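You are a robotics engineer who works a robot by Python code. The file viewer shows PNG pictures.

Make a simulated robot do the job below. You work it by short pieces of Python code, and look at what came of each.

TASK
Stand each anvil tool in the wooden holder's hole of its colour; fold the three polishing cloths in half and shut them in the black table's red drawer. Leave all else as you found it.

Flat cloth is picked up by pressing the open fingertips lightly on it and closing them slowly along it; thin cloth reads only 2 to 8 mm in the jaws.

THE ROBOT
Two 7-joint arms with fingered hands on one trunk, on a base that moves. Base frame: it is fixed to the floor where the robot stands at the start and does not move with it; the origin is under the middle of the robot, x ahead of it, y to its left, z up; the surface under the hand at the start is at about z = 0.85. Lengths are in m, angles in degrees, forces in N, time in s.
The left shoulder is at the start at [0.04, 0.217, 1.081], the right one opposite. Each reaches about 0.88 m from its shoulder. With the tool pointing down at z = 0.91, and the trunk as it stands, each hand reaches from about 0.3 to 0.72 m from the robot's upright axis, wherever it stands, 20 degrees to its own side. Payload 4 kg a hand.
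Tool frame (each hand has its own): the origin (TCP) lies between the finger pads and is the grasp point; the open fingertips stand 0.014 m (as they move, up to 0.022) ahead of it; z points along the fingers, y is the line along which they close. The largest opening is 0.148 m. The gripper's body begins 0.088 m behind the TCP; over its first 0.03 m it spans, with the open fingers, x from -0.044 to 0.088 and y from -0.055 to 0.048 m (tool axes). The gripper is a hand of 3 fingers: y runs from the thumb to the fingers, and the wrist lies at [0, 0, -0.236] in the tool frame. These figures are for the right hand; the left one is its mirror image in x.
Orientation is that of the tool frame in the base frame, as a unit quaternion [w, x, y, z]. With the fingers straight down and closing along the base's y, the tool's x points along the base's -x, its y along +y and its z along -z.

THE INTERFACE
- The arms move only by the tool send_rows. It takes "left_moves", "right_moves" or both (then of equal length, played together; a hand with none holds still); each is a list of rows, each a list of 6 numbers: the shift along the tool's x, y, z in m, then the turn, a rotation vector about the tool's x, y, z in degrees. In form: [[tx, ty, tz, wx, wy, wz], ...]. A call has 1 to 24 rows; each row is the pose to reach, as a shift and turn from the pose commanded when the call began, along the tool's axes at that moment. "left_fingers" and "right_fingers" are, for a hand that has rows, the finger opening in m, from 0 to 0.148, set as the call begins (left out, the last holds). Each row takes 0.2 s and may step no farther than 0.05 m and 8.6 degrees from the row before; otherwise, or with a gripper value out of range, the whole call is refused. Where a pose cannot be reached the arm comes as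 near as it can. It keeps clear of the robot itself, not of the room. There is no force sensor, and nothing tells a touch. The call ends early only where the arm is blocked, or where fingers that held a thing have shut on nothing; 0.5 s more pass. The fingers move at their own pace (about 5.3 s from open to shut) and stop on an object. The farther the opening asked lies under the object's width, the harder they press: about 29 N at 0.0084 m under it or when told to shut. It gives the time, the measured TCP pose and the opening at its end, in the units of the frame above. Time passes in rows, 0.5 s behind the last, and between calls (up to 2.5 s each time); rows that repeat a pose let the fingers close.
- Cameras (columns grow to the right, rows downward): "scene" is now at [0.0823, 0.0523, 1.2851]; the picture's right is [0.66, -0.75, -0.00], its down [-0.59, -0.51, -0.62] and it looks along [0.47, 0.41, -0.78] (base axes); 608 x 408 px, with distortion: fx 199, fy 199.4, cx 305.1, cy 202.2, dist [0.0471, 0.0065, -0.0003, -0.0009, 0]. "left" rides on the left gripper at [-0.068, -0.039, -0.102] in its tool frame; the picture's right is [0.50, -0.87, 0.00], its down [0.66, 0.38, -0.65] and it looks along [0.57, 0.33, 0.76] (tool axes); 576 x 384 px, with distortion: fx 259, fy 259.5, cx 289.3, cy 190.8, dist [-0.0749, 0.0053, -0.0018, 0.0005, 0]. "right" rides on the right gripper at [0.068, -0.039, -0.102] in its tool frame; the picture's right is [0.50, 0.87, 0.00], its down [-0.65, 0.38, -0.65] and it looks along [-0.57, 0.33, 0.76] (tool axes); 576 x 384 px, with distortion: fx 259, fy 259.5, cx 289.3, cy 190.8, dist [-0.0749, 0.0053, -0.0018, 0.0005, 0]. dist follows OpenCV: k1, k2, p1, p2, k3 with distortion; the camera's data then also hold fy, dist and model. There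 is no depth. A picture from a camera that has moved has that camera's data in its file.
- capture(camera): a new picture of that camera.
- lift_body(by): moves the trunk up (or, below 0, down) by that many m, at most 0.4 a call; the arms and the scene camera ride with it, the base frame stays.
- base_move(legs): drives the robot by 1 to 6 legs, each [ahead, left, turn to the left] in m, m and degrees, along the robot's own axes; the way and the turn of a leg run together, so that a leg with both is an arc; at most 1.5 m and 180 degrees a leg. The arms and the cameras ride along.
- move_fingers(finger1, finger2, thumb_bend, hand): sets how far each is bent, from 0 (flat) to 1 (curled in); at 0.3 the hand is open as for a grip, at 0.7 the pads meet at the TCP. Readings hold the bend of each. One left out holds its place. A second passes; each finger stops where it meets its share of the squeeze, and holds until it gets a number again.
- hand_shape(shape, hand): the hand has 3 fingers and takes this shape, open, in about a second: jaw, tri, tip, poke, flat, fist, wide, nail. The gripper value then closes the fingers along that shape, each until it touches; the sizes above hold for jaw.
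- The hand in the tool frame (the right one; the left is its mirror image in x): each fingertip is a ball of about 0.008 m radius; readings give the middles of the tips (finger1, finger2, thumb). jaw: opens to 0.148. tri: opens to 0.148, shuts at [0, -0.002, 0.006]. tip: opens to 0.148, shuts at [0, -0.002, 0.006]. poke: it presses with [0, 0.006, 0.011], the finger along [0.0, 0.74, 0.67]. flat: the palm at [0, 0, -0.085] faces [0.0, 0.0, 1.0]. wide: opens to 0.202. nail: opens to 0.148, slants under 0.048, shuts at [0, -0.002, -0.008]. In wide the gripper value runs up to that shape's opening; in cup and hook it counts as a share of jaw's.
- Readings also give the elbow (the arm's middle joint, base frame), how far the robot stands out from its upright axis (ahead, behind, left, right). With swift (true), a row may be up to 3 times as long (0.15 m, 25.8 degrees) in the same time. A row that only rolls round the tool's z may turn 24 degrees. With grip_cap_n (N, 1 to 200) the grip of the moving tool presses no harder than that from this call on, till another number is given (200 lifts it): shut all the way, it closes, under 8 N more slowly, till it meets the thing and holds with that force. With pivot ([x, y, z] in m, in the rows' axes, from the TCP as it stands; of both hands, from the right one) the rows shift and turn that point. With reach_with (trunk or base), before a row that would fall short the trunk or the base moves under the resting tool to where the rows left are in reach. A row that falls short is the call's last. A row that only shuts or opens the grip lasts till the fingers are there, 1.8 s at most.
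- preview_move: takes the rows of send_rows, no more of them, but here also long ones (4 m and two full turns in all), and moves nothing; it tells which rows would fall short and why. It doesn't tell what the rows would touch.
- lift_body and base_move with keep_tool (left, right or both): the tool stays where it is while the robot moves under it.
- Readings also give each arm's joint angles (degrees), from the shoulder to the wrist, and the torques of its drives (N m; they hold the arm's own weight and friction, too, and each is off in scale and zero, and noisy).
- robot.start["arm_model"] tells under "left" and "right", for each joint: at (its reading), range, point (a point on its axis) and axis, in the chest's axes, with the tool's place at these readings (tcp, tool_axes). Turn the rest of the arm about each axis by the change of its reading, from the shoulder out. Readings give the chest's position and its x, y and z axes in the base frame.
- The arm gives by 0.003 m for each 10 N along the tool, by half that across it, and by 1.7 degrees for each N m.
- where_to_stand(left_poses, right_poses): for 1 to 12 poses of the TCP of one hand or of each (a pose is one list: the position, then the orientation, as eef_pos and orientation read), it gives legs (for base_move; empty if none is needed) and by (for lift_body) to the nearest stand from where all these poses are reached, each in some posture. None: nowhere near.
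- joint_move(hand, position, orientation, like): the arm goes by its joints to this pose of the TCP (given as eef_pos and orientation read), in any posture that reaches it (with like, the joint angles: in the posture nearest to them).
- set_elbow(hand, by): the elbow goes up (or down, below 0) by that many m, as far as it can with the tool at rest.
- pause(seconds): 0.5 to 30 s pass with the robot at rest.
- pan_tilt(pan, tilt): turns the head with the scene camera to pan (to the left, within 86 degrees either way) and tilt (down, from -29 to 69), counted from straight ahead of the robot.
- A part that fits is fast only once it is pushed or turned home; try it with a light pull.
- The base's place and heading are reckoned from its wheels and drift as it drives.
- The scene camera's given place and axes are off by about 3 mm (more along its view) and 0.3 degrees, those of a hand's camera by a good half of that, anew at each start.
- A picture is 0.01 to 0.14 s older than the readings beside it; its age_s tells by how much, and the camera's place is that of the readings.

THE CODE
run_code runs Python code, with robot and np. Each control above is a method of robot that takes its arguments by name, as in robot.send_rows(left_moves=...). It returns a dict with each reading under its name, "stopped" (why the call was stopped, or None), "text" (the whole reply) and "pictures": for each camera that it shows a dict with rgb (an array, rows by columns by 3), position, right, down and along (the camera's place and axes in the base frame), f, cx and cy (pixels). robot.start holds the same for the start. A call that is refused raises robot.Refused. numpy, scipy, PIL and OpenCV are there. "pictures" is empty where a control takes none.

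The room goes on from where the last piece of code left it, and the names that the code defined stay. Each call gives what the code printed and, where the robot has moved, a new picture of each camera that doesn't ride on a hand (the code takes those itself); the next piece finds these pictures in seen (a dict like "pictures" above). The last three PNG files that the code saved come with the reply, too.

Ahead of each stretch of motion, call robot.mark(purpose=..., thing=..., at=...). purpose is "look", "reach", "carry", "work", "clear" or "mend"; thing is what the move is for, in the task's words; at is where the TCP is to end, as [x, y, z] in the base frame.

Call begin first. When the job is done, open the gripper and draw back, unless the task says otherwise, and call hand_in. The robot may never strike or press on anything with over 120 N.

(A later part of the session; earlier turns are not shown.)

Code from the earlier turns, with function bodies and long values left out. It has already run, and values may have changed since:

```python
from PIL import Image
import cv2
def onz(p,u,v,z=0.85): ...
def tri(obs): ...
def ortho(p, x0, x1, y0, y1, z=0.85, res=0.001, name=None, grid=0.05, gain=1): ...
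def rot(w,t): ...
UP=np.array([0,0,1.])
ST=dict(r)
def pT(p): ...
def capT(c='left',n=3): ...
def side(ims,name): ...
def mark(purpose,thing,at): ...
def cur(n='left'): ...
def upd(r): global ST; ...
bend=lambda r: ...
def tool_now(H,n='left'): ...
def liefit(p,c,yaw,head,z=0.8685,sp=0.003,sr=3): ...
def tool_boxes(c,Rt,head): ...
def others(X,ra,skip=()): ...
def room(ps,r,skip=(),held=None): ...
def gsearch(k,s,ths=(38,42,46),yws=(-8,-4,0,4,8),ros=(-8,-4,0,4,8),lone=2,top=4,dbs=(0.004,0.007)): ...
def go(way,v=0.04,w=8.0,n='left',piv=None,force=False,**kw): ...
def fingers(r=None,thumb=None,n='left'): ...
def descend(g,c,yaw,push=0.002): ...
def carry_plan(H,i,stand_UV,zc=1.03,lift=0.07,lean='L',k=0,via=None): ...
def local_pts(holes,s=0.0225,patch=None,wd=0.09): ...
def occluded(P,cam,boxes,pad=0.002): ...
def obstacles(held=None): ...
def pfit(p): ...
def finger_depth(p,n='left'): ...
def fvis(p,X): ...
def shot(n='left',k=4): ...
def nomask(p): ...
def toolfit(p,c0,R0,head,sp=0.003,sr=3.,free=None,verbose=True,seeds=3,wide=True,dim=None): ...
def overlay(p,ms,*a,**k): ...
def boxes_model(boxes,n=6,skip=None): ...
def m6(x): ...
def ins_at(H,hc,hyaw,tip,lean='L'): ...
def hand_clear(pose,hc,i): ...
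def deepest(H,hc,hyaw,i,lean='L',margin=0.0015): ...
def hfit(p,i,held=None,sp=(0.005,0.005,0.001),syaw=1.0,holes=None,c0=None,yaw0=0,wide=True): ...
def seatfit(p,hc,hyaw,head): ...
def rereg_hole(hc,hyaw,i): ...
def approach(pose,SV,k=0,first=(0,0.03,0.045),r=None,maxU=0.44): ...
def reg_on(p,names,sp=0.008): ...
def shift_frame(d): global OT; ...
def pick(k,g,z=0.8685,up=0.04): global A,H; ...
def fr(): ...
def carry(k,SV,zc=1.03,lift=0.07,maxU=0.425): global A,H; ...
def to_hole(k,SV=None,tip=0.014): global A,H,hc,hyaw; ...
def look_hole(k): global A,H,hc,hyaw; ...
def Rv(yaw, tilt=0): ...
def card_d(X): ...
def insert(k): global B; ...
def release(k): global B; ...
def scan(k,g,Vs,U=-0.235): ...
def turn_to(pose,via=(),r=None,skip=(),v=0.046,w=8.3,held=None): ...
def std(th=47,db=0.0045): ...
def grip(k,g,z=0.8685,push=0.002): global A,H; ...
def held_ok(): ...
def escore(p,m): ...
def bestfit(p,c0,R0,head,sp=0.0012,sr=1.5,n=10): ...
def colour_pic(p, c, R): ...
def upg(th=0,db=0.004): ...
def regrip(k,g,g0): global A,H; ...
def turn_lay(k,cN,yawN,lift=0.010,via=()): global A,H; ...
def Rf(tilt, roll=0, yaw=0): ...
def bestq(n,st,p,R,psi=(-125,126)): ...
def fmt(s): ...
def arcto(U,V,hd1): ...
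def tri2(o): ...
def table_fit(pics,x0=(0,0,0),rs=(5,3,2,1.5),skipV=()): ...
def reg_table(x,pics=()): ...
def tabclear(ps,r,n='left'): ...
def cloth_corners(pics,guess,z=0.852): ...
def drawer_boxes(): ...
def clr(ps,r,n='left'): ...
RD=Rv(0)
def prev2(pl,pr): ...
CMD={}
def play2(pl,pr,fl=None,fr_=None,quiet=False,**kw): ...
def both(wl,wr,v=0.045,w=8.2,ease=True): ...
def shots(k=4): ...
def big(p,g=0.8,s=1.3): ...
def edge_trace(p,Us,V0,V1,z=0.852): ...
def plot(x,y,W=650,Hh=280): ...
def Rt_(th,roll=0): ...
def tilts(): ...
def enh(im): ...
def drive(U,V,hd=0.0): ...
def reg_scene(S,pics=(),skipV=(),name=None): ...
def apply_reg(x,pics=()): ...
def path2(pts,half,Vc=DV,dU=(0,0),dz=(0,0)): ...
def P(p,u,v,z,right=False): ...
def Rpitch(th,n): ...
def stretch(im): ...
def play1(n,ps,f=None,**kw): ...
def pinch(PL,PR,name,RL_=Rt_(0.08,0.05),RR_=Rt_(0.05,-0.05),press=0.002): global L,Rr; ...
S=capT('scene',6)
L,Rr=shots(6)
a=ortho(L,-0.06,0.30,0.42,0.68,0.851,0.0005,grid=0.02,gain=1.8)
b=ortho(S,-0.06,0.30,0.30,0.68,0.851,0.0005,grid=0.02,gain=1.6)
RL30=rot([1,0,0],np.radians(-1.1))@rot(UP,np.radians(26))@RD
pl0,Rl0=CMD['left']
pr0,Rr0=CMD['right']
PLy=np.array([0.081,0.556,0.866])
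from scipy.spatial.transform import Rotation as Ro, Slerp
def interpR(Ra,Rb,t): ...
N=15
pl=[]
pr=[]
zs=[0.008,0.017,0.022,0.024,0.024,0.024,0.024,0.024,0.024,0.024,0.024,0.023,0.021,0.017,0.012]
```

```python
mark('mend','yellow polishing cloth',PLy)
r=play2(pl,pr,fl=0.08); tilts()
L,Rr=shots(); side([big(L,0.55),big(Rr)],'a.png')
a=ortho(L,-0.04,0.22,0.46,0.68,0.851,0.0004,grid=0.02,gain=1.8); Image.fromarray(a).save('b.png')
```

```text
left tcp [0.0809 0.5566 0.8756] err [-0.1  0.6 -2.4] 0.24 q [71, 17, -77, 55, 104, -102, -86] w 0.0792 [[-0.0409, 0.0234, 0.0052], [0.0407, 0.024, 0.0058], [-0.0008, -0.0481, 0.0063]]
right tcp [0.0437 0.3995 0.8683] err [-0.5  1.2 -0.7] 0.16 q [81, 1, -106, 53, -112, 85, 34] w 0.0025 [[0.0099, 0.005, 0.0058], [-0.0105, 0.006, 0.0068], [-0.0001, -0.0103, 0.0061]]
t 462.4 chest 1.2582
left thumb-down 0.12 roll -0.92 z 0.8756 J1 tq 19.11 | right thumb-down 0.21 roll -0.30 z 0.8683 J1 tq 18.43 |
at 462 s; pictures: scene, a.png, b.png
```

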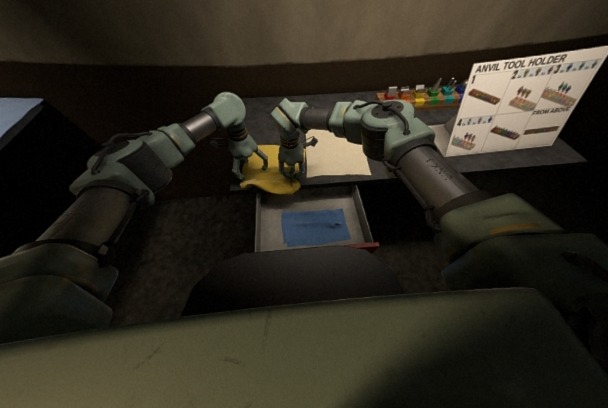

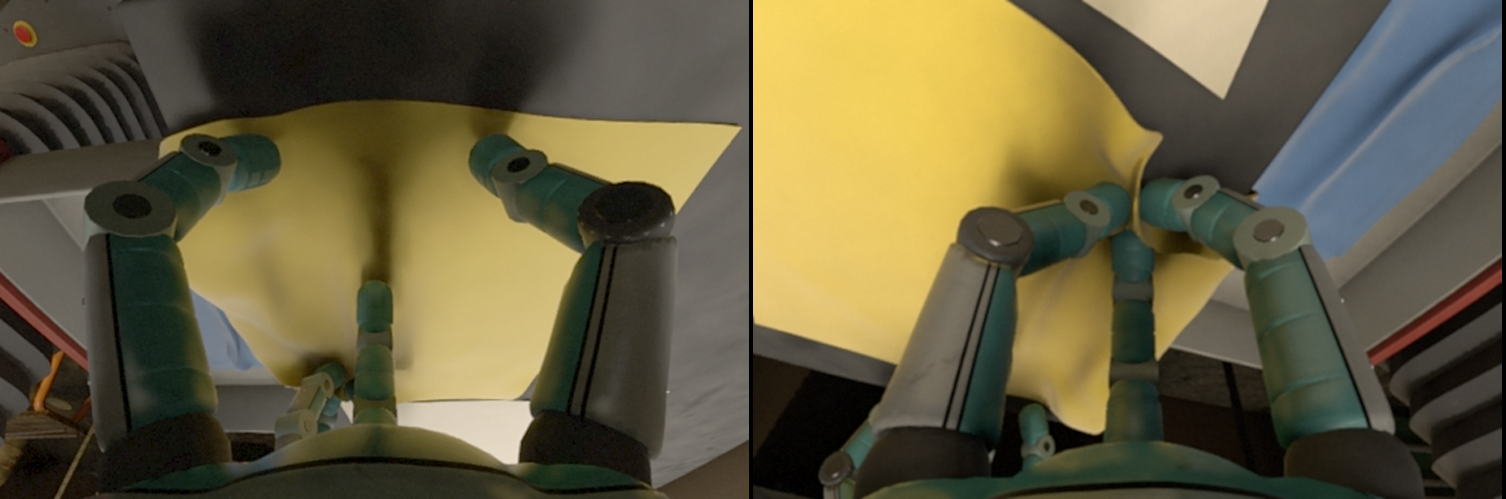

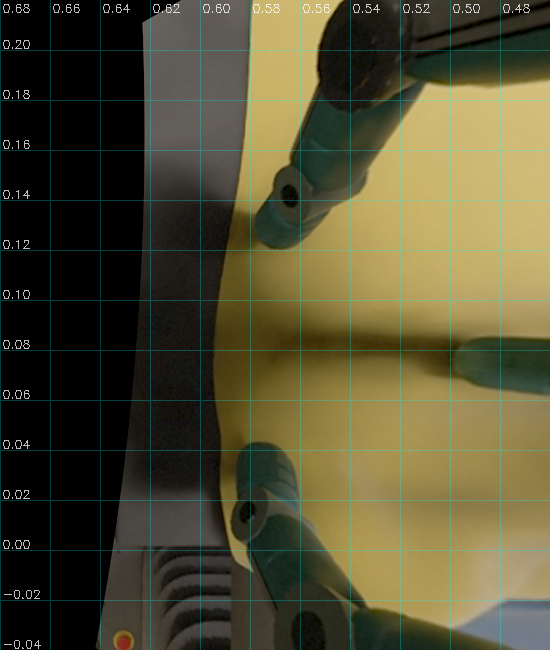

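```python
print('far-left corner',onz(L,738/1.3,127/1.3,0.851))
mark('work','yellow polishing cloth',PLy)
r=play1('left',[(PLy+[0,0,z],RL30) for z in (0.006,0.002,0.0003,-0.0005)]); tilts()
if not r['stopped']:
    ts=np.linspace(0,1,12)
    r=play1('left',[(PLy+[0,-0.003*t,-0.0005-0.0007*t],RL30) for t in ts],f=0.022); tilts()
L,Rr=shots(); side([big(L,0.55),big(Rr)],'a.png')
```

```text
far-left corner [0.23406716 0.57744538 0.851     ]
left tcp [0.0803 0.5569 0.8659] err [-0.7  0.9  0.4] 0.39 w 0.0796 [[-0.0424, 0.0238, 0.0068], [0.0407, 0.024, 0.0058], [-0.0008, -0.0481, 0.0063]] tq [16.66, 0.54, 4.04, -0.56]
left thumb-down 0.14 roll -0.75 z 0.8659 J1 tq 16.66 | right thumb-down 0.21 roll -0.30 z 0.8685 J1 tq 18.87 | 
left tcp [0.0809 0.5563 0.8657] err [-0.1  3.3  0.9] 0.44 w 0.0115 [[-0.0205, 0.0118, 0.0046], [0.0061, 0.0063, 0.0047], [-0.001, -0.0089, 0.0063]] tq [16.34, -1.57, 4.25, 0.22]
left thumb-down -0.18 roll -0.71 z 0.8657 J1 tq 16.34 | right thumb-down 0.21 roll -0.30 z 0.8685 J1 tq 18.54 |
at 467 s; pictures: scene, a.png
```

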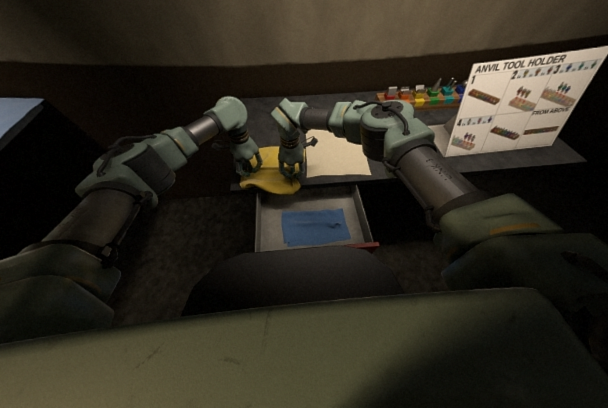

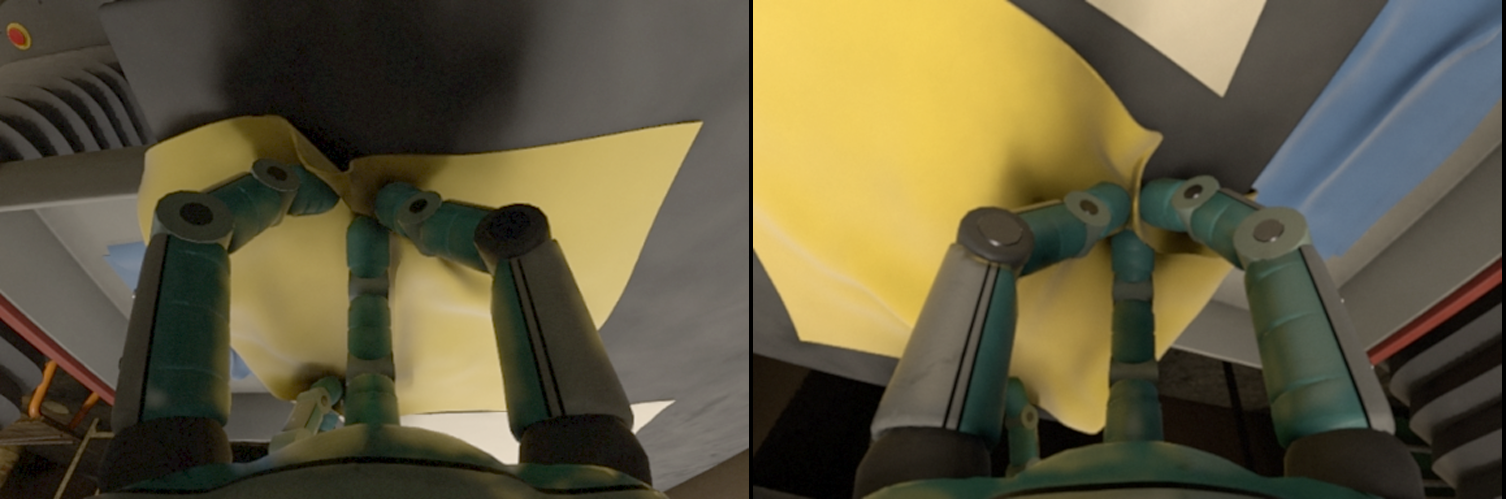

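```python
fingers(r=[0.005,0.006],thumb=0.006,n='left'); tilts()
L,Rr=shots(); side([big(L,0.55),big(Rr)],'a.png')
Image.fromarray(cv2.resize(big(L,0.45,1)[60:240,170:410],None,fx=4,fy=4,interpolation=cv2.INTER_CUBIC)).save('b.png'); print(ST['left_bend'])
```

```text
fingers 0.0083 [[-0.0157, 0.0088, 0.008], [0.0057, 0.0054, 0.0064], [-0.001, -0.0089, 0.0063]]
left thumb-down 0.35 roll -0.46 z 0.868 J1 tq 15.62 | right thumb-down 0.21 roll -0.30 z 0.8689 J1 tq 18.58 | 
[0.64, 0.7, 0.69]
at 468 s; pictures: scene, a.png, b.png
```

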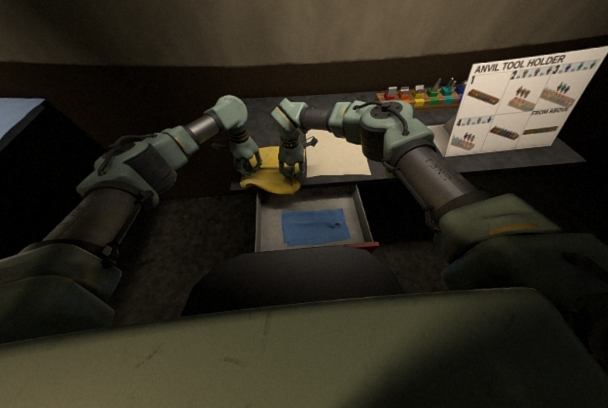

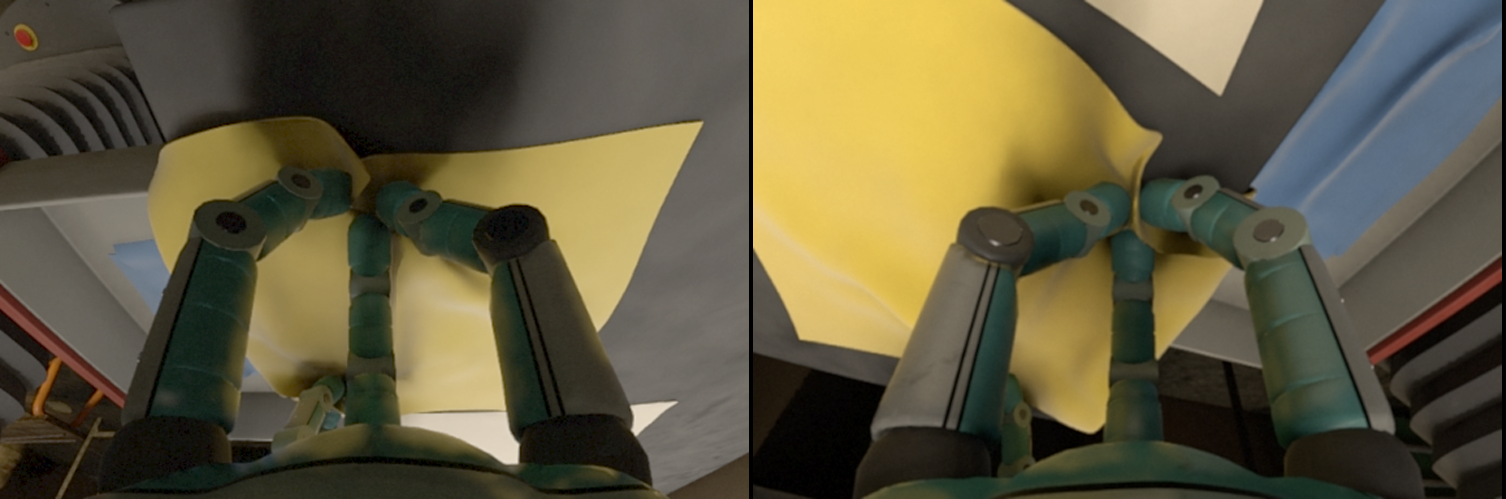

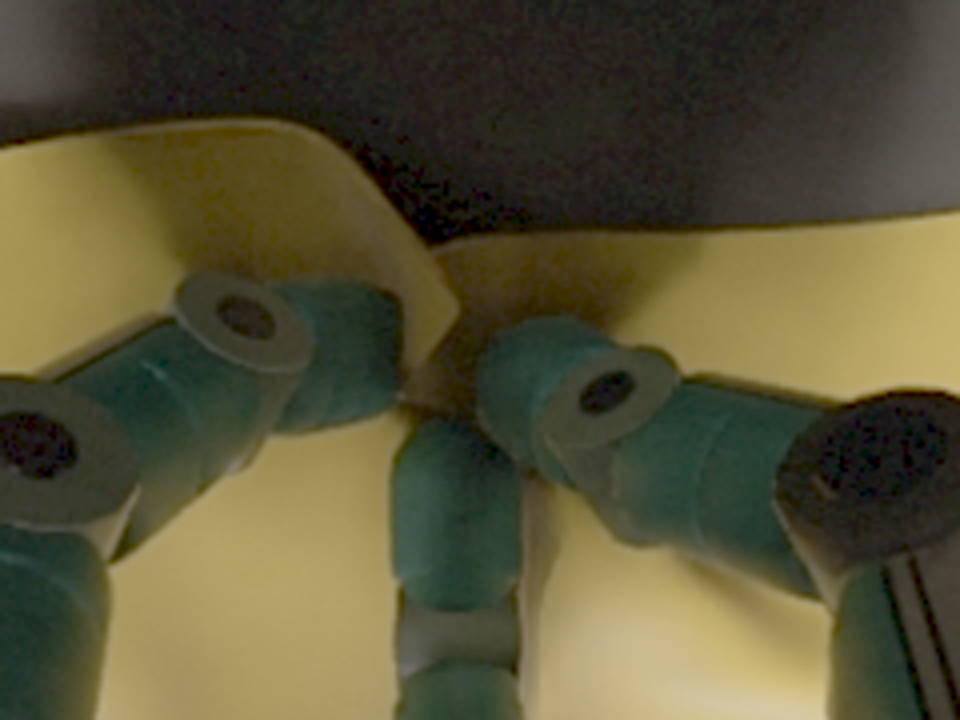

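```python
upd(robot.move_fingers(hand='left',finger1=bend(0.002))); print(ST['left_gripper_width'],ST['left_fingertips']); tilts()
L,Rr=shots()
Image.fromarray(cv2.resize(big(L,0.45,1)[60:240,170:410],None,fx=4,fy=4,interpolation=cv2.INTER_CUBIC)).save('b.png'); print(ST['left_bend'])
```

```text
0.0054 [[-0.0127, 0.0067, 0.0072], [0.0057, 0.0054, 0.0064], [-0.001, -0.0089, 0.0063]]
left thumb-down 0.17 roll -0.59 z 0.8669 J1 tq 15.79 | right thumb-down 0.21 roll -0.30 z 0.8688 J1 tq 19.58 | 
[0.66, 0.7, 0.69]
at 469 s; pictures: scene, b.png
```

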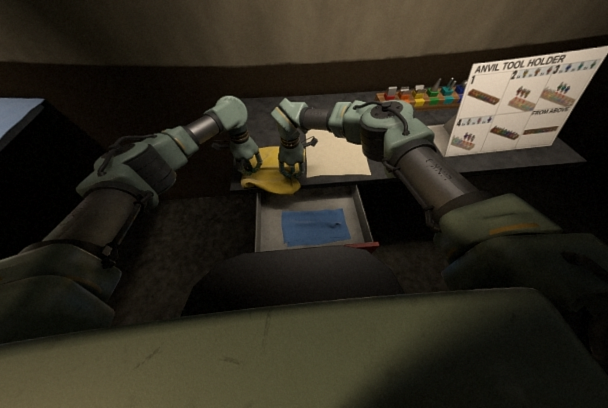

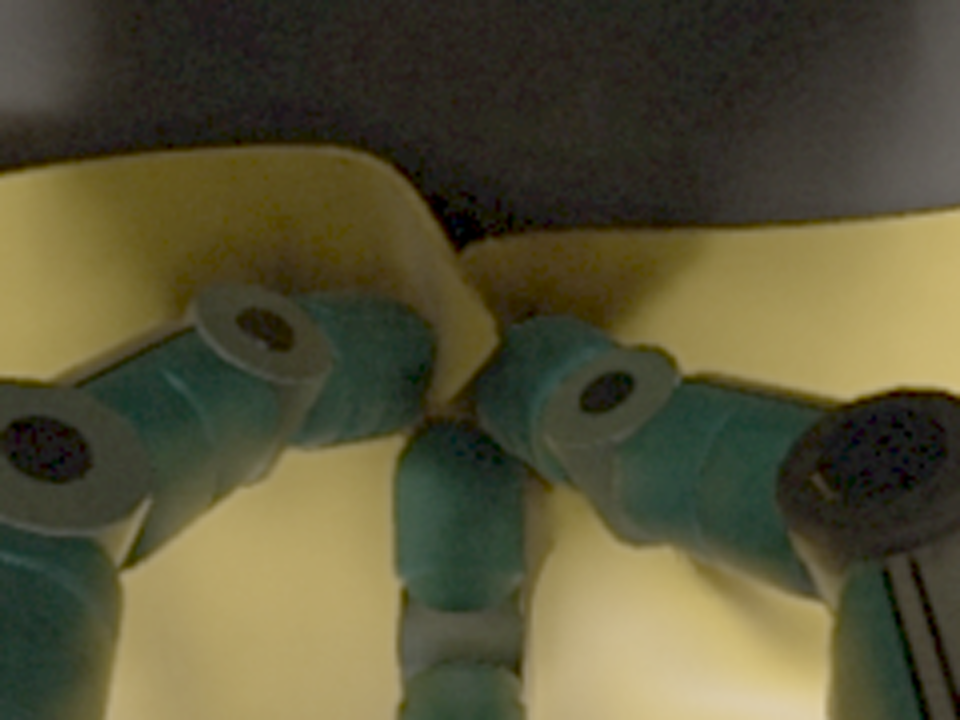

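```python
mark('carry','yellow polishing cloth',[-0.1,0.45,1.03])
pl0,Rl0=CMD['left']; pr0,Rr0=CMD['right']
zs=[0.8662,0.8675,0.869,0.872,0.877,0.884,0.893,0.902,0.91]
pl=[(np.array([pl0[0]-0.25*max(0,z-0.872),pl0[1],z]),Rl0) for z in zs]
pr=[(np.array([pr0[0],pr0[1],max(z,pr0[2])]),Rr0) for z in zs]
r=play2(pl,pr)
L,Rr=shots(); side([big(L,0.6),big(Rr)],'a.png')
S=capT('scene',4); im=S['rgb'][115:215,210:340]; Image.fromarray(cv2.resize((255*(im/255.)**0.6).astype(np.uint8),None,fx=8,fy=8,interpolation=cv2.INTER_CUBIC)).save('b.png')
```

```text
left tcp [0.0713 0.5546 0.9076] err [-0.2  1.6 -2.4] 0.24 q [73, 20, -78, 62, 107, -106, -79] w 0.0025 [[-0.0077, 0.005, 0.0055], [0.0088, 0.0064, 0.0056], [0.0001, -0.0103, 0.0059]]
right tcp [0.0435 0.3996 0.91  ] err [-0.7  1.3  0. ] 0.16 q [86, 3, -106, 58, -111, 88, 34] w 0.0025 [[0.0089, 0.005, 0.0059], [-0.0105, 0.006, 0.0068], [-0.0001, -0.0103, 0.0061]]
t 471.3 chest 1.2582
at 471 s; pictures: scene, a.png, b.png
```

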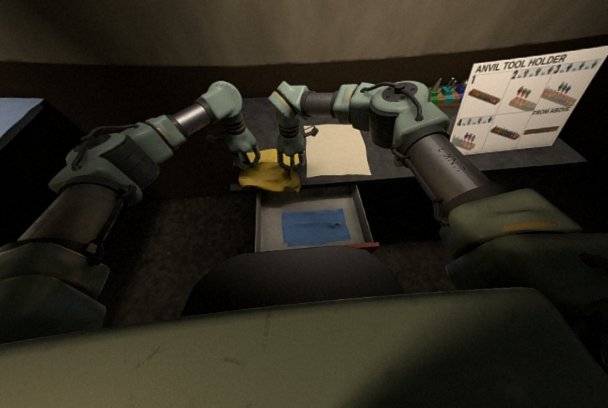

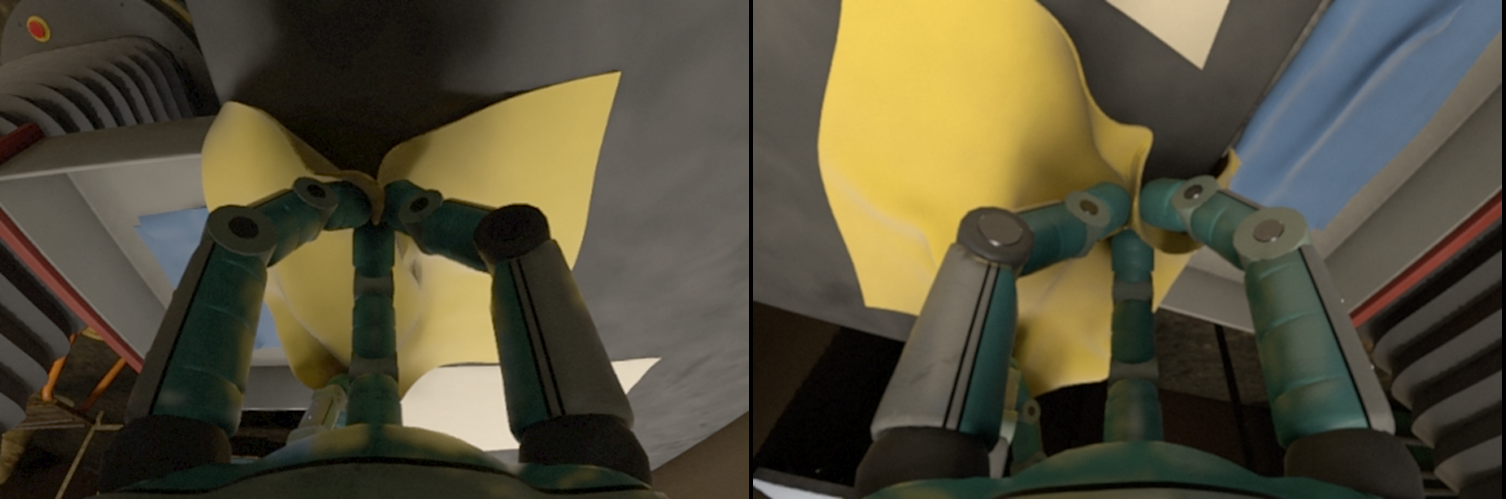

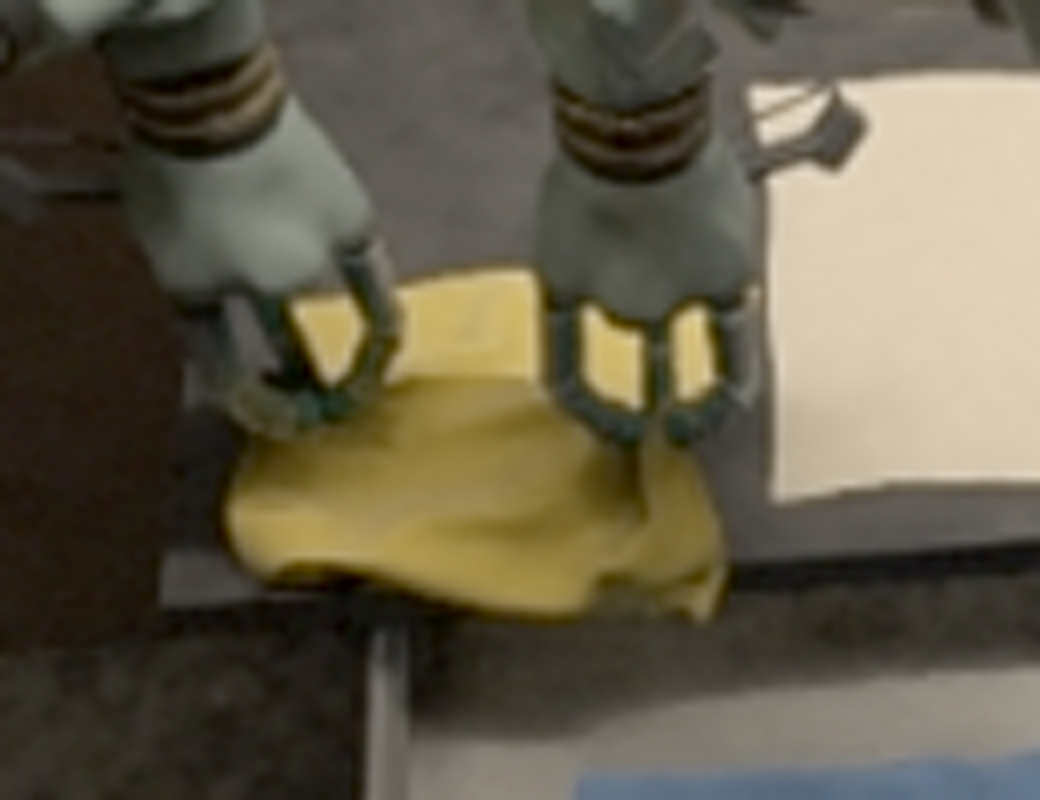

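```python
pl0,Rl0=CMD['left']; pr0,Rr0=CMD['right']
RLh=rot(UP,np.radians(30))@RD; RRh=rot(UP,np.radians(-28))@RD
N=12; pl=[];pr=[]
for i in range(1,N+1):
    t=i/N; s=t*t*(3-2*t); u=np.clip((t-0.25)/0.75,0,1); u=u*u*(3-2*u)
    z=0.91+(1.05-0.91)*s
    pl.append((np.array([pl0[0]+(-0.02-pl0[0])*(0.25*s+0.75*u),pl0[1]+(0.548-pl0[1])*s,z]),interpR(Rl0,RLh,s)))
    pr.append((np.array([pr0[0]+(-0.02-pr0[0])*u,pr0[1]+(0.368-pr0[1])*s,z]),interpR(Rr0,RRh,s)))
print(prev2(pl,pr)); print([round(float(np.linalg.norm(a[0]-b[0])),3) for a,b in zip(pl,pr)])
```

```text
every row is in reach
[0.157, 0.159, 0.16, 0.163, 0.165, 0.168, 0.171, 0.174, 0.176, 0.178, 0.18, 0.18]
at 471 s; pictures: scene
```

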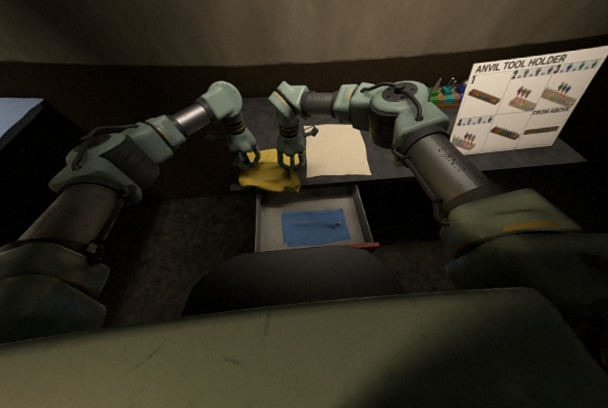

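```python
r=play2(pl,pr)
L,Rr=shots(); side([big(L,0.6),big(Rr,0.6)],'a.png')
S=capT('scene',4); im=S['rgb'][70:230,190:370]; Image.fromarray(cv2.resize((255*(im/255.)**0.6).astype(np.uint8),None,fx=6,fy=6,interpolation=cv2.INTER_CUBIC)).save('b.png')
```

```text
left tcp [-0.0202  0.5485  1.0483] err [-0.2  0.5 -1.7] 0.33 q [90, 31, -85, 94, 130, -117, -47] w 0.0025 [[-0.0074, 0.0065, 0.0049], [0.0089, 0.0051, 0.0076], [0.0001, -0.0103, 0.0059]]
right tcp [-0.021  0.369  1.05 ] err [-1.  1.  0.] 0.14 q [100, 16, -101, 87, -110, 99, 67] w 0.0029 [[0.009, 0.005, 0.0066], [-0.0104, 0.0068, 0.0068], [0.0003, -0.0103, 0.0068]]
t 474.2 chest 1.2582
at 475 s; pictures: scene, a.png, b.png
```

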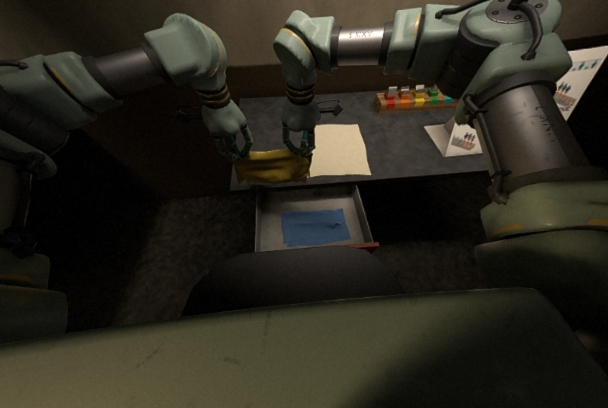

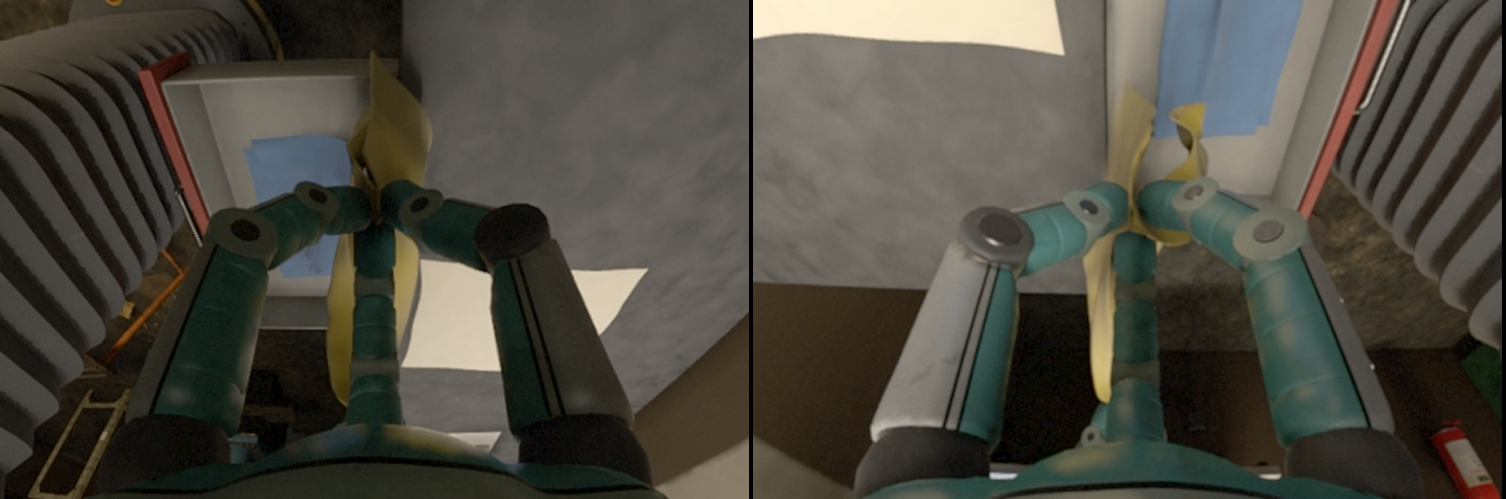

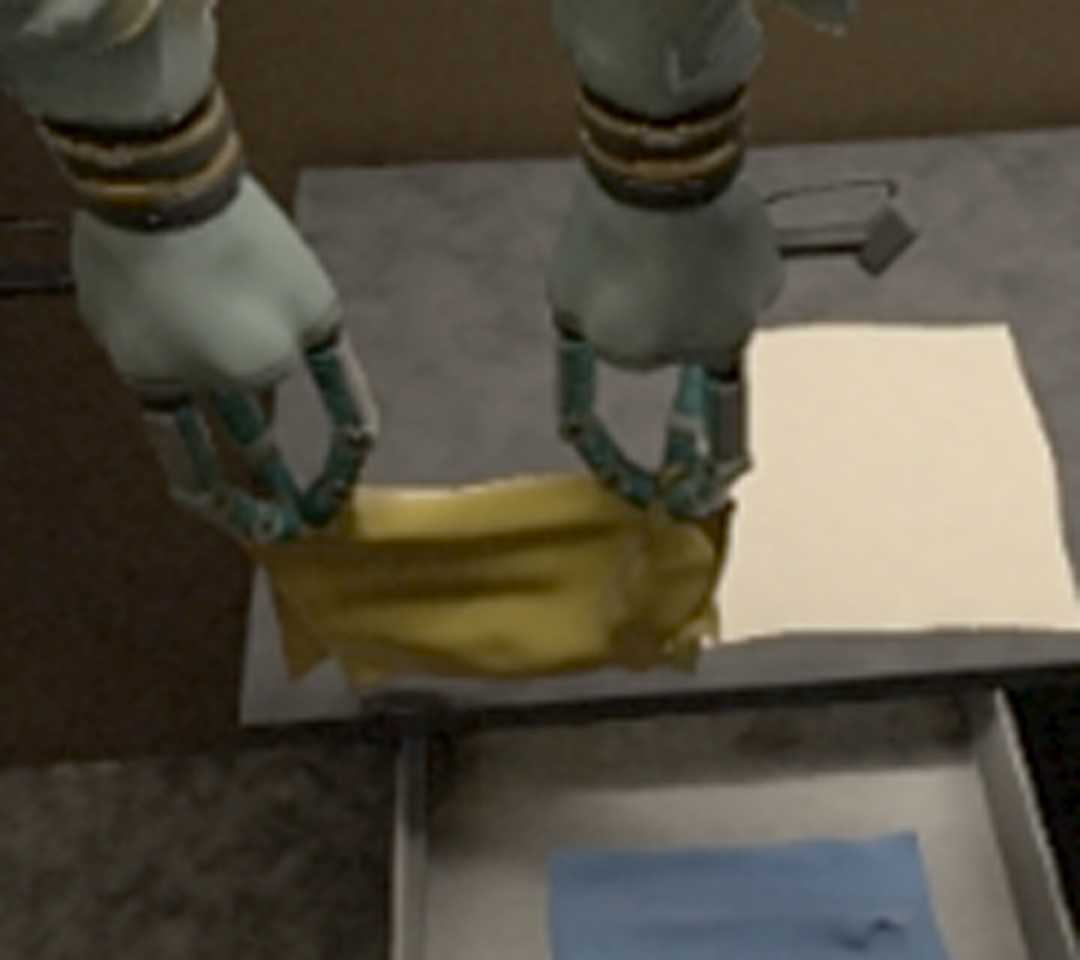

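```python
L,Rr=shots(10); S=capT('scene',10)
def cr(p,x0,y0,x1,y1,s,g=0.55):
    im=cv2.resize((255*(p['rgb'][y0:y1,x0:x1]/255.)**g).astype(np.uint8),None,fx=s,fy=s,interpolation=cv2.INTER_CUBIC)
    st=10 if s>=5 else 20
    for x in range((x0//st+1)*st,x1,st): cv2.line(im,(int((x-x0+.5)*s),0),(int((x-x0+.5)*s),8),(255,255,255),1); cv2.putText(im,str(x),(int((x-x0+.5)*s)-10,20),0,0.35,(255,255,255),1)
    for y in range((y0//st+1)*st,y1,st): cv2.line(im,(0,int((y-y0+.5)*s)),(8,int((y-y0+.5)*s)),(255,255,255),1); cv2.putText(im,str(y),(10,int((y-y0+.5)*s)+4),0,0.35,(255,255,255),1)
    return im
side([cr(L,235,25,355,195,5,0.45),cr(Rr,255,50,375,200,5,0.7)],'a.png'); Image.fromarray(cr(S,225,140,325,195,13,0.5)).save('b.png')
```

```text
at 477 s; pictures: a.png, b.png
```

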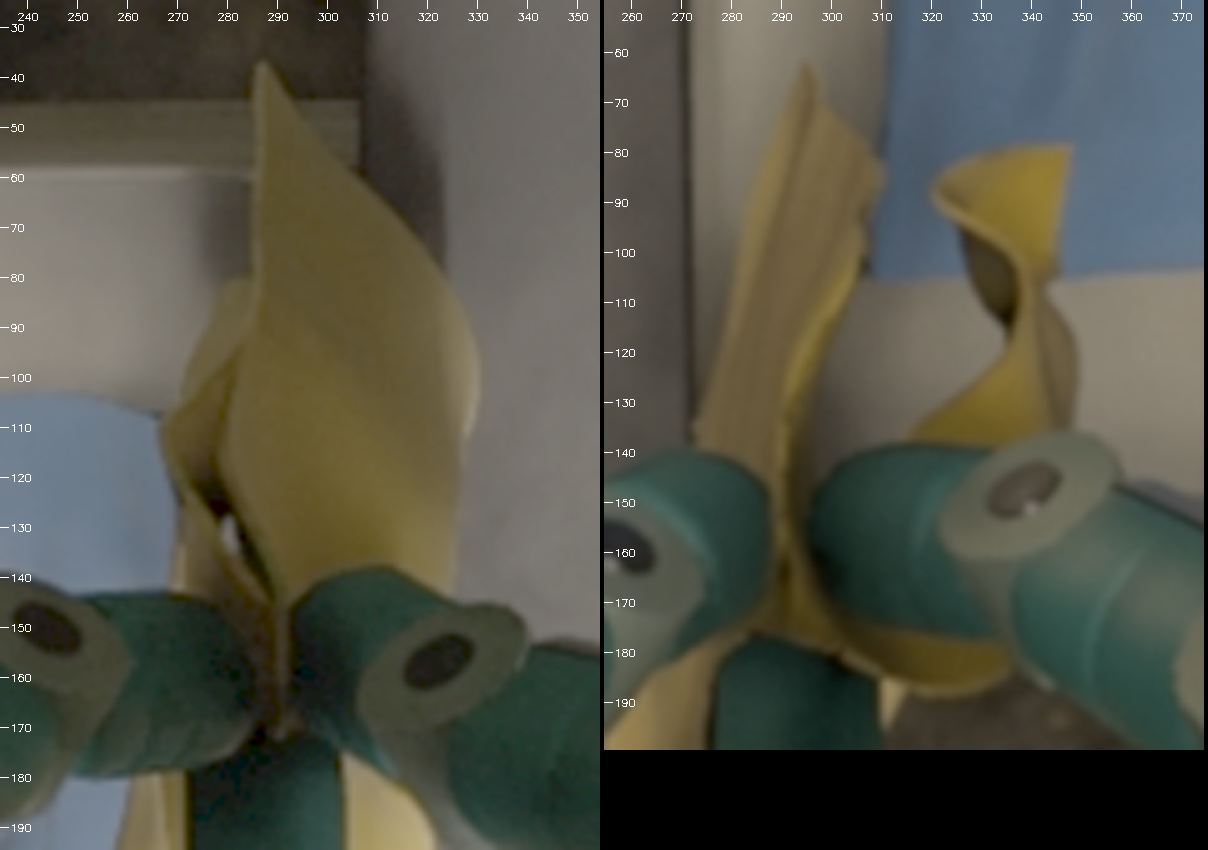

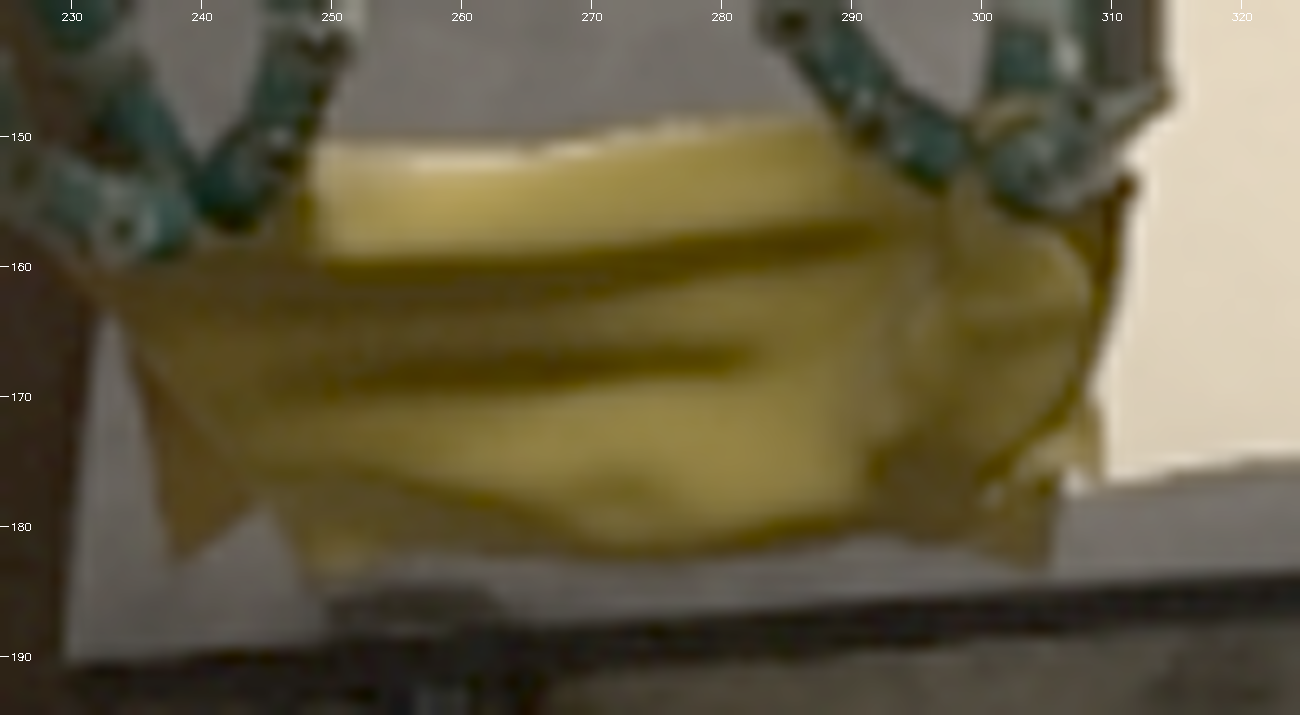

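```python
for nm,o in (('farL',[(L,287,36.5),(S,238,182.5)]),('farR',[(Rr,295,62),(S,309,177)]),('nearR',[(Rr,348,78.5),(S,305,183)]),('nearL?',[(L,281,80),(S,248.5,184)]),('ridgeR',[(Rr,309,85),(S,311.5,153)])):
    X,e=tri(o); print(nm,X.round(3),e)
print(cur('left')[0],cur('right')[0])
```

```text
farL [-0.022  0.587  0.92 ] [0.0008, 0.0008]
farR [-0.026  0.349  0.926] [0.0012, 0.0012]
nearR [-0.066  0.361  0.943] [0.007, 0.007]
nearL? [-0.028  0.552  0.917] [0.0017, 0.0017]
ridgeR [-0.028  0.338  1.032] [0.0072, 0.0072]
[-0.01926507  0.54864818  1.04854172] [-0.02218122  0.36909955  1.05131357]
at 477 s; pictures: none, as the robot has not moved
```

```python
mark('carry','yellow polishing cloth',[-0.02,0.332,1.05])
r=drive(-0.546,0.285)
S=capT('scene',8); L,Rr=shots(6)
x=reg_scene(S,name='c.png'); print(x)
side([big(L,0.6),big(Rr,0.6)],'a.png'); Image.fromarray(cr(S,225,140,325,195,13,0.5)).save('b.png')
```

```text
base [-0.5413  0.2785 -0.1061] t 478.7
fit n=111 med=0.21 in=0.79 [-0.0009  0.     -0.1137]
[-0.00090275  0.00000115 -0.11373295]
at 479 s; pictures: scene, c.png, a.png, b.png
```

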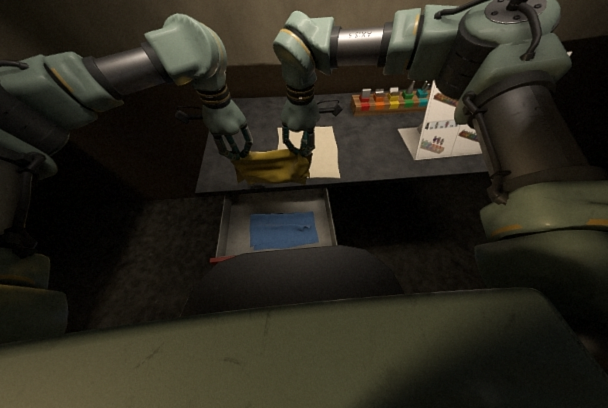

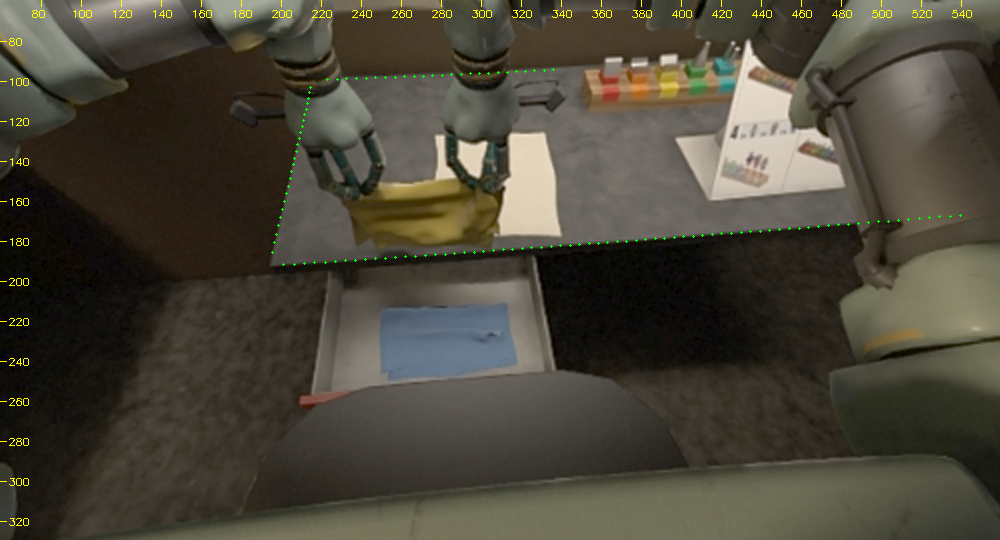

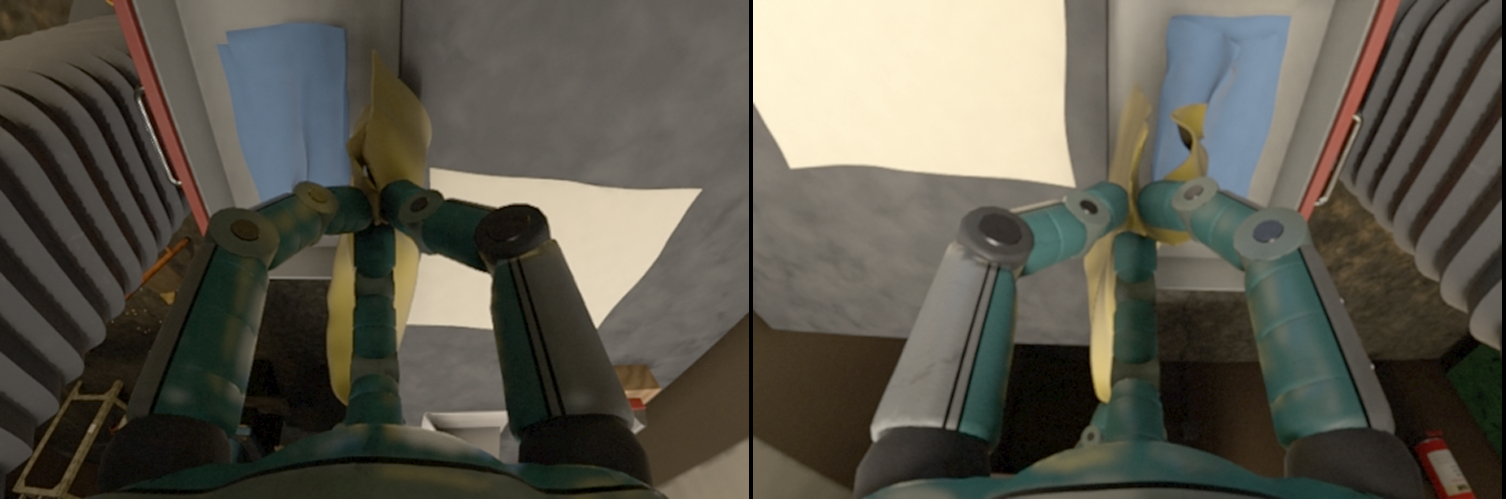

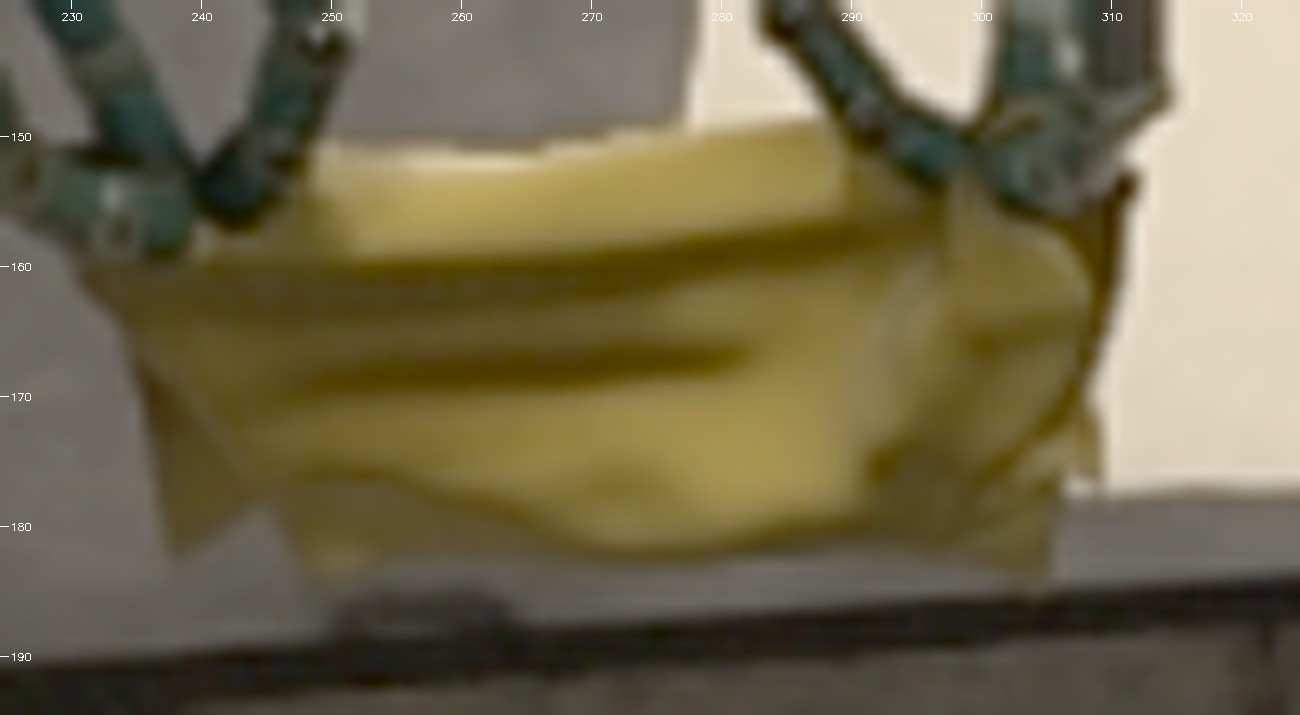

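```python
apply_reg(x,[S])
print(CMD['left'][0],CMD['right'][0])
RLh=rot(UP,np.radians(30))@RD; RRh=rot(UP,np.radians(-28))@RD
pit=lambda th:rot([0,1,0],np.radians(th))
print((pit(10)@RD)[:,2],(Rpitch(15,'left'))[:,2])
for th in (0,-6,-10,-15):
  for U in(-0.05,-0.06,-0.07):
    print(th,U,[clr([(np.array([U,V,0.772]),pit(th)@R)],rr,n) for n,V,R,rr in(('left',0.412,RLh,0.008),('left',0.412,RLh,0.03))])
```

```text
base [-0.5416  0.2766  0.0076]
[-0.01418666  0.4166983   1.05      ] [-0.01320105  0.236701    1.05      ]
[-0.17364818  0.         -0.98480775] [-0.25881905  0.         -0.96592583]
0 -0.05 [{'panel': 136, 'wallL': 73, 'wallR': 214, 'floor': 20, 'table': 5, 'card': 577}, {'panel': 123, 'wallL': 73, 'wallR': 199, 'floor': 20, 'table': -4, 'card': 563}]
0 -0.06 [{'panel': 126, 'wallL': 73, 'wallR': 214, 'floor': 20, 'table': 15, 'card': 579}, {'panel': 113, 'wallL': 73, 'wallR': 199, 'floor': 20, 'table': 6, 'card': 566}]
0 -0.07 [{'panel': 116, 'wallL': 73, 'wallR': 214, 'floor': 20, 'table': 25, 'card': 582}, {'panel': 103, 'wallL': 73, 'wallR': 199, 'floor': 20, 'table': 14, 'card': 569}]
-6 -0.05 [{'panel': 132, 'wallL': 72, 'wallR': 214, 'floor': 20, 'table': 11, 'card': 579}, {'panel': 119, 'wallL': 72, 'wallR': 199, 'floor': 18, 'table': -1, 'card': 565}]
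-6 -0.06 [{'panel': 122, 'wallL': 72, 'wallR': 214, 'floor': 20, 'table': 21, 'card': 582}, {'panel': 109, 'wallL': 72, 'wallR': 199, 'floor': 18, 'table': 7, 'card': 567}]
-6 -0.07 [{'panel': 112, 'wallL': 72, 'wallR': 214, 'floor': 20, 'table': 30, 'card': 585}, {'panel': 99, 'wallL': 72, 'wallR': 199, 'floor': 18, 'table': 16, 'card': 570}]
-10 -0.05 [{'panel': 128, 'wallL': 71, 'wallR': 214, 'floor': 19, 'table': 13, 'card': 580}, {'panel': 117, 'wallL': 71, 'wallR': 199, 'floor': 16, 'table': 0, 'card': 565}]
-10 -0.06 [{'panel': 118, 'wallL': 71, 'wallR': 214, 'floor': 19, 'table': 23, 'card': 583}, {'panel': 107, 'wallL': 71, 'wallR': 199, 'floor': 16, 'table': 9, 'card': 568}]
-10 -0.07 [{'panel': 108, 'wallL': 71, 'wallR': 214, 'floor': 19, 'table': 32, 'card': 585}, {'panel': 97, 'wallL': 71, 'wallR': 199, 'floor': 16, 'table': 19, 'card': 571}]
-15 -0.05 [{'panel': 118, 'wallL': 70, 'wallR': 214, 'floor': 19, 'table': 16, 'card': 581}, {'panel': 114, 'wallL': 70, 'wallR': 199, 'floor': 14, 'table': 3, 'card': 566}]
-15 -0.06 [{'panel': 109, 'wallL': 70, 'wallR': 214, 'floor': 19, 'table': 26, 'card': 583}, {'panel': 104, 'wallL': 70, 'wallR': 199, 'floor': 14, 'table': 13, 'card': 569}]
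-15 -0.07 [{'panel': 100, 'wallL': 70, 'wallR': 214, 'floor': 19, 'table': 36, 'card': 586}, {'panel': 94, 'wallL': 70, 'wallR': 199, 'floor': 14, 'table': 23, 'card': 572}]
at 479 s; pictures: none, as the robot has not moved
```

```python
pts=[(-0.10,1.03),(-0.165,0.97),(-0.183,0.92),(-0.184,0.885),(-0.168,0.866),(-0.14,0.848),(-0.11,0.825),(-0.085,0.797),(-0.066,0.767)]
Vc=0.322; half=0.089
wl=[(np.array([U,Vc+half,z]),RLh) for U,z in pts]; wr=[(np.array([U,Vc-half,z]),RRh) for U,z in pts]
pl,pr=both(wl[:6],wr[:6],v=0.028)
print(len(pl),prev2(pl,pr),clr(pl,0.008,'left'),clr(pr,0.008,'right'))
pl2=wl[6:]; pr2=wr[6:]
print(prev2([wl[2]]+pl2,[wr[2]]+pr2),clr(pl2,0.008,'left'),clr(pr2,0.008,'right'))
print(np.array([p for p,R in pl]).round(3)[:,[0,2]].tolist())
```

```text
13 every row is in reach {'panel': 65, 'wallL': 124, 'wallR': 226, 'floor': 96, 'table': 100, 'card': 604} {'panel': 65, 'wallL': 274, 'wallR': 79, 'floor': 96, 'table': 99, 'card': 413}
every row is in reach {'panel': 88, 'wallL': 69, 'wallR': 213, 'floor': 15, 'table': 22, 'card': 580} {'panel': 89, 'wallL': 263, 'wallR': 50, 'floor': 15, 'table': 21, 'card': 365}
[[-0.027, 1.047], [-0.053, 1.041], [-0.08, 1.035], [-0.104, 1.026], [-0.124, 1.008], [-0.144, 0.989], [-0.164, 0.971], [-0.174, 0.946], [-0.183, 0.921], [-0.184, 0.894], [-0.173, 0.871], [-0.151, 0.855], [-0.14, 0.848]]
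at 480 s; pictures: scene
```

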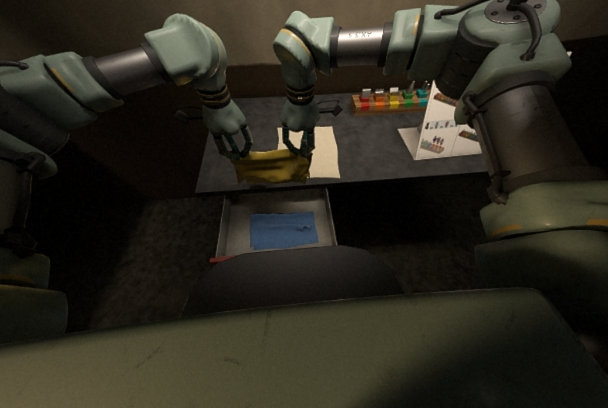

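```python
mark('carry','yellow polishing cloth',[-0.066,Vc,0.767])
pl,pr=both(wl[:6],wr[:6],v=0.021)
r=play2(pl,pr)
S=capT('scene',8); L,Rr=shots(6)
side([big(L,0.6),big(Rr,0.6)],'a.png'); Image.fromarray(cr(S,215,170,345,265,10,0.5)).save('b.png')
```

```text
left tcp [-0.1474  0.4207  0.8465] err [-7.4  9.7 -1.5] 0.55 q [65, 36, -91, 115, 96, -102, -38] w 0.0025 [[-0.0074, 0.0065, 0.0049], [0.0089, 0.0051, 0.0076], [0.0001, -0.0103, 0.0059]]
right tcp [-0.1474  0.243   0.8471] err [-7.4 10.  -0.9] 0.40 q [78, 18, -109, 108, -134, 86, 97] w 0.0029 [[0.0091, 0.0054, 0.006], [-0.0094, 0.0068, 0.0069], [0.0003, -0.0103, 0.0068]]
t 483.6 chest 1.2583
at 484 s; pictures: scene, a.png, b.png
```

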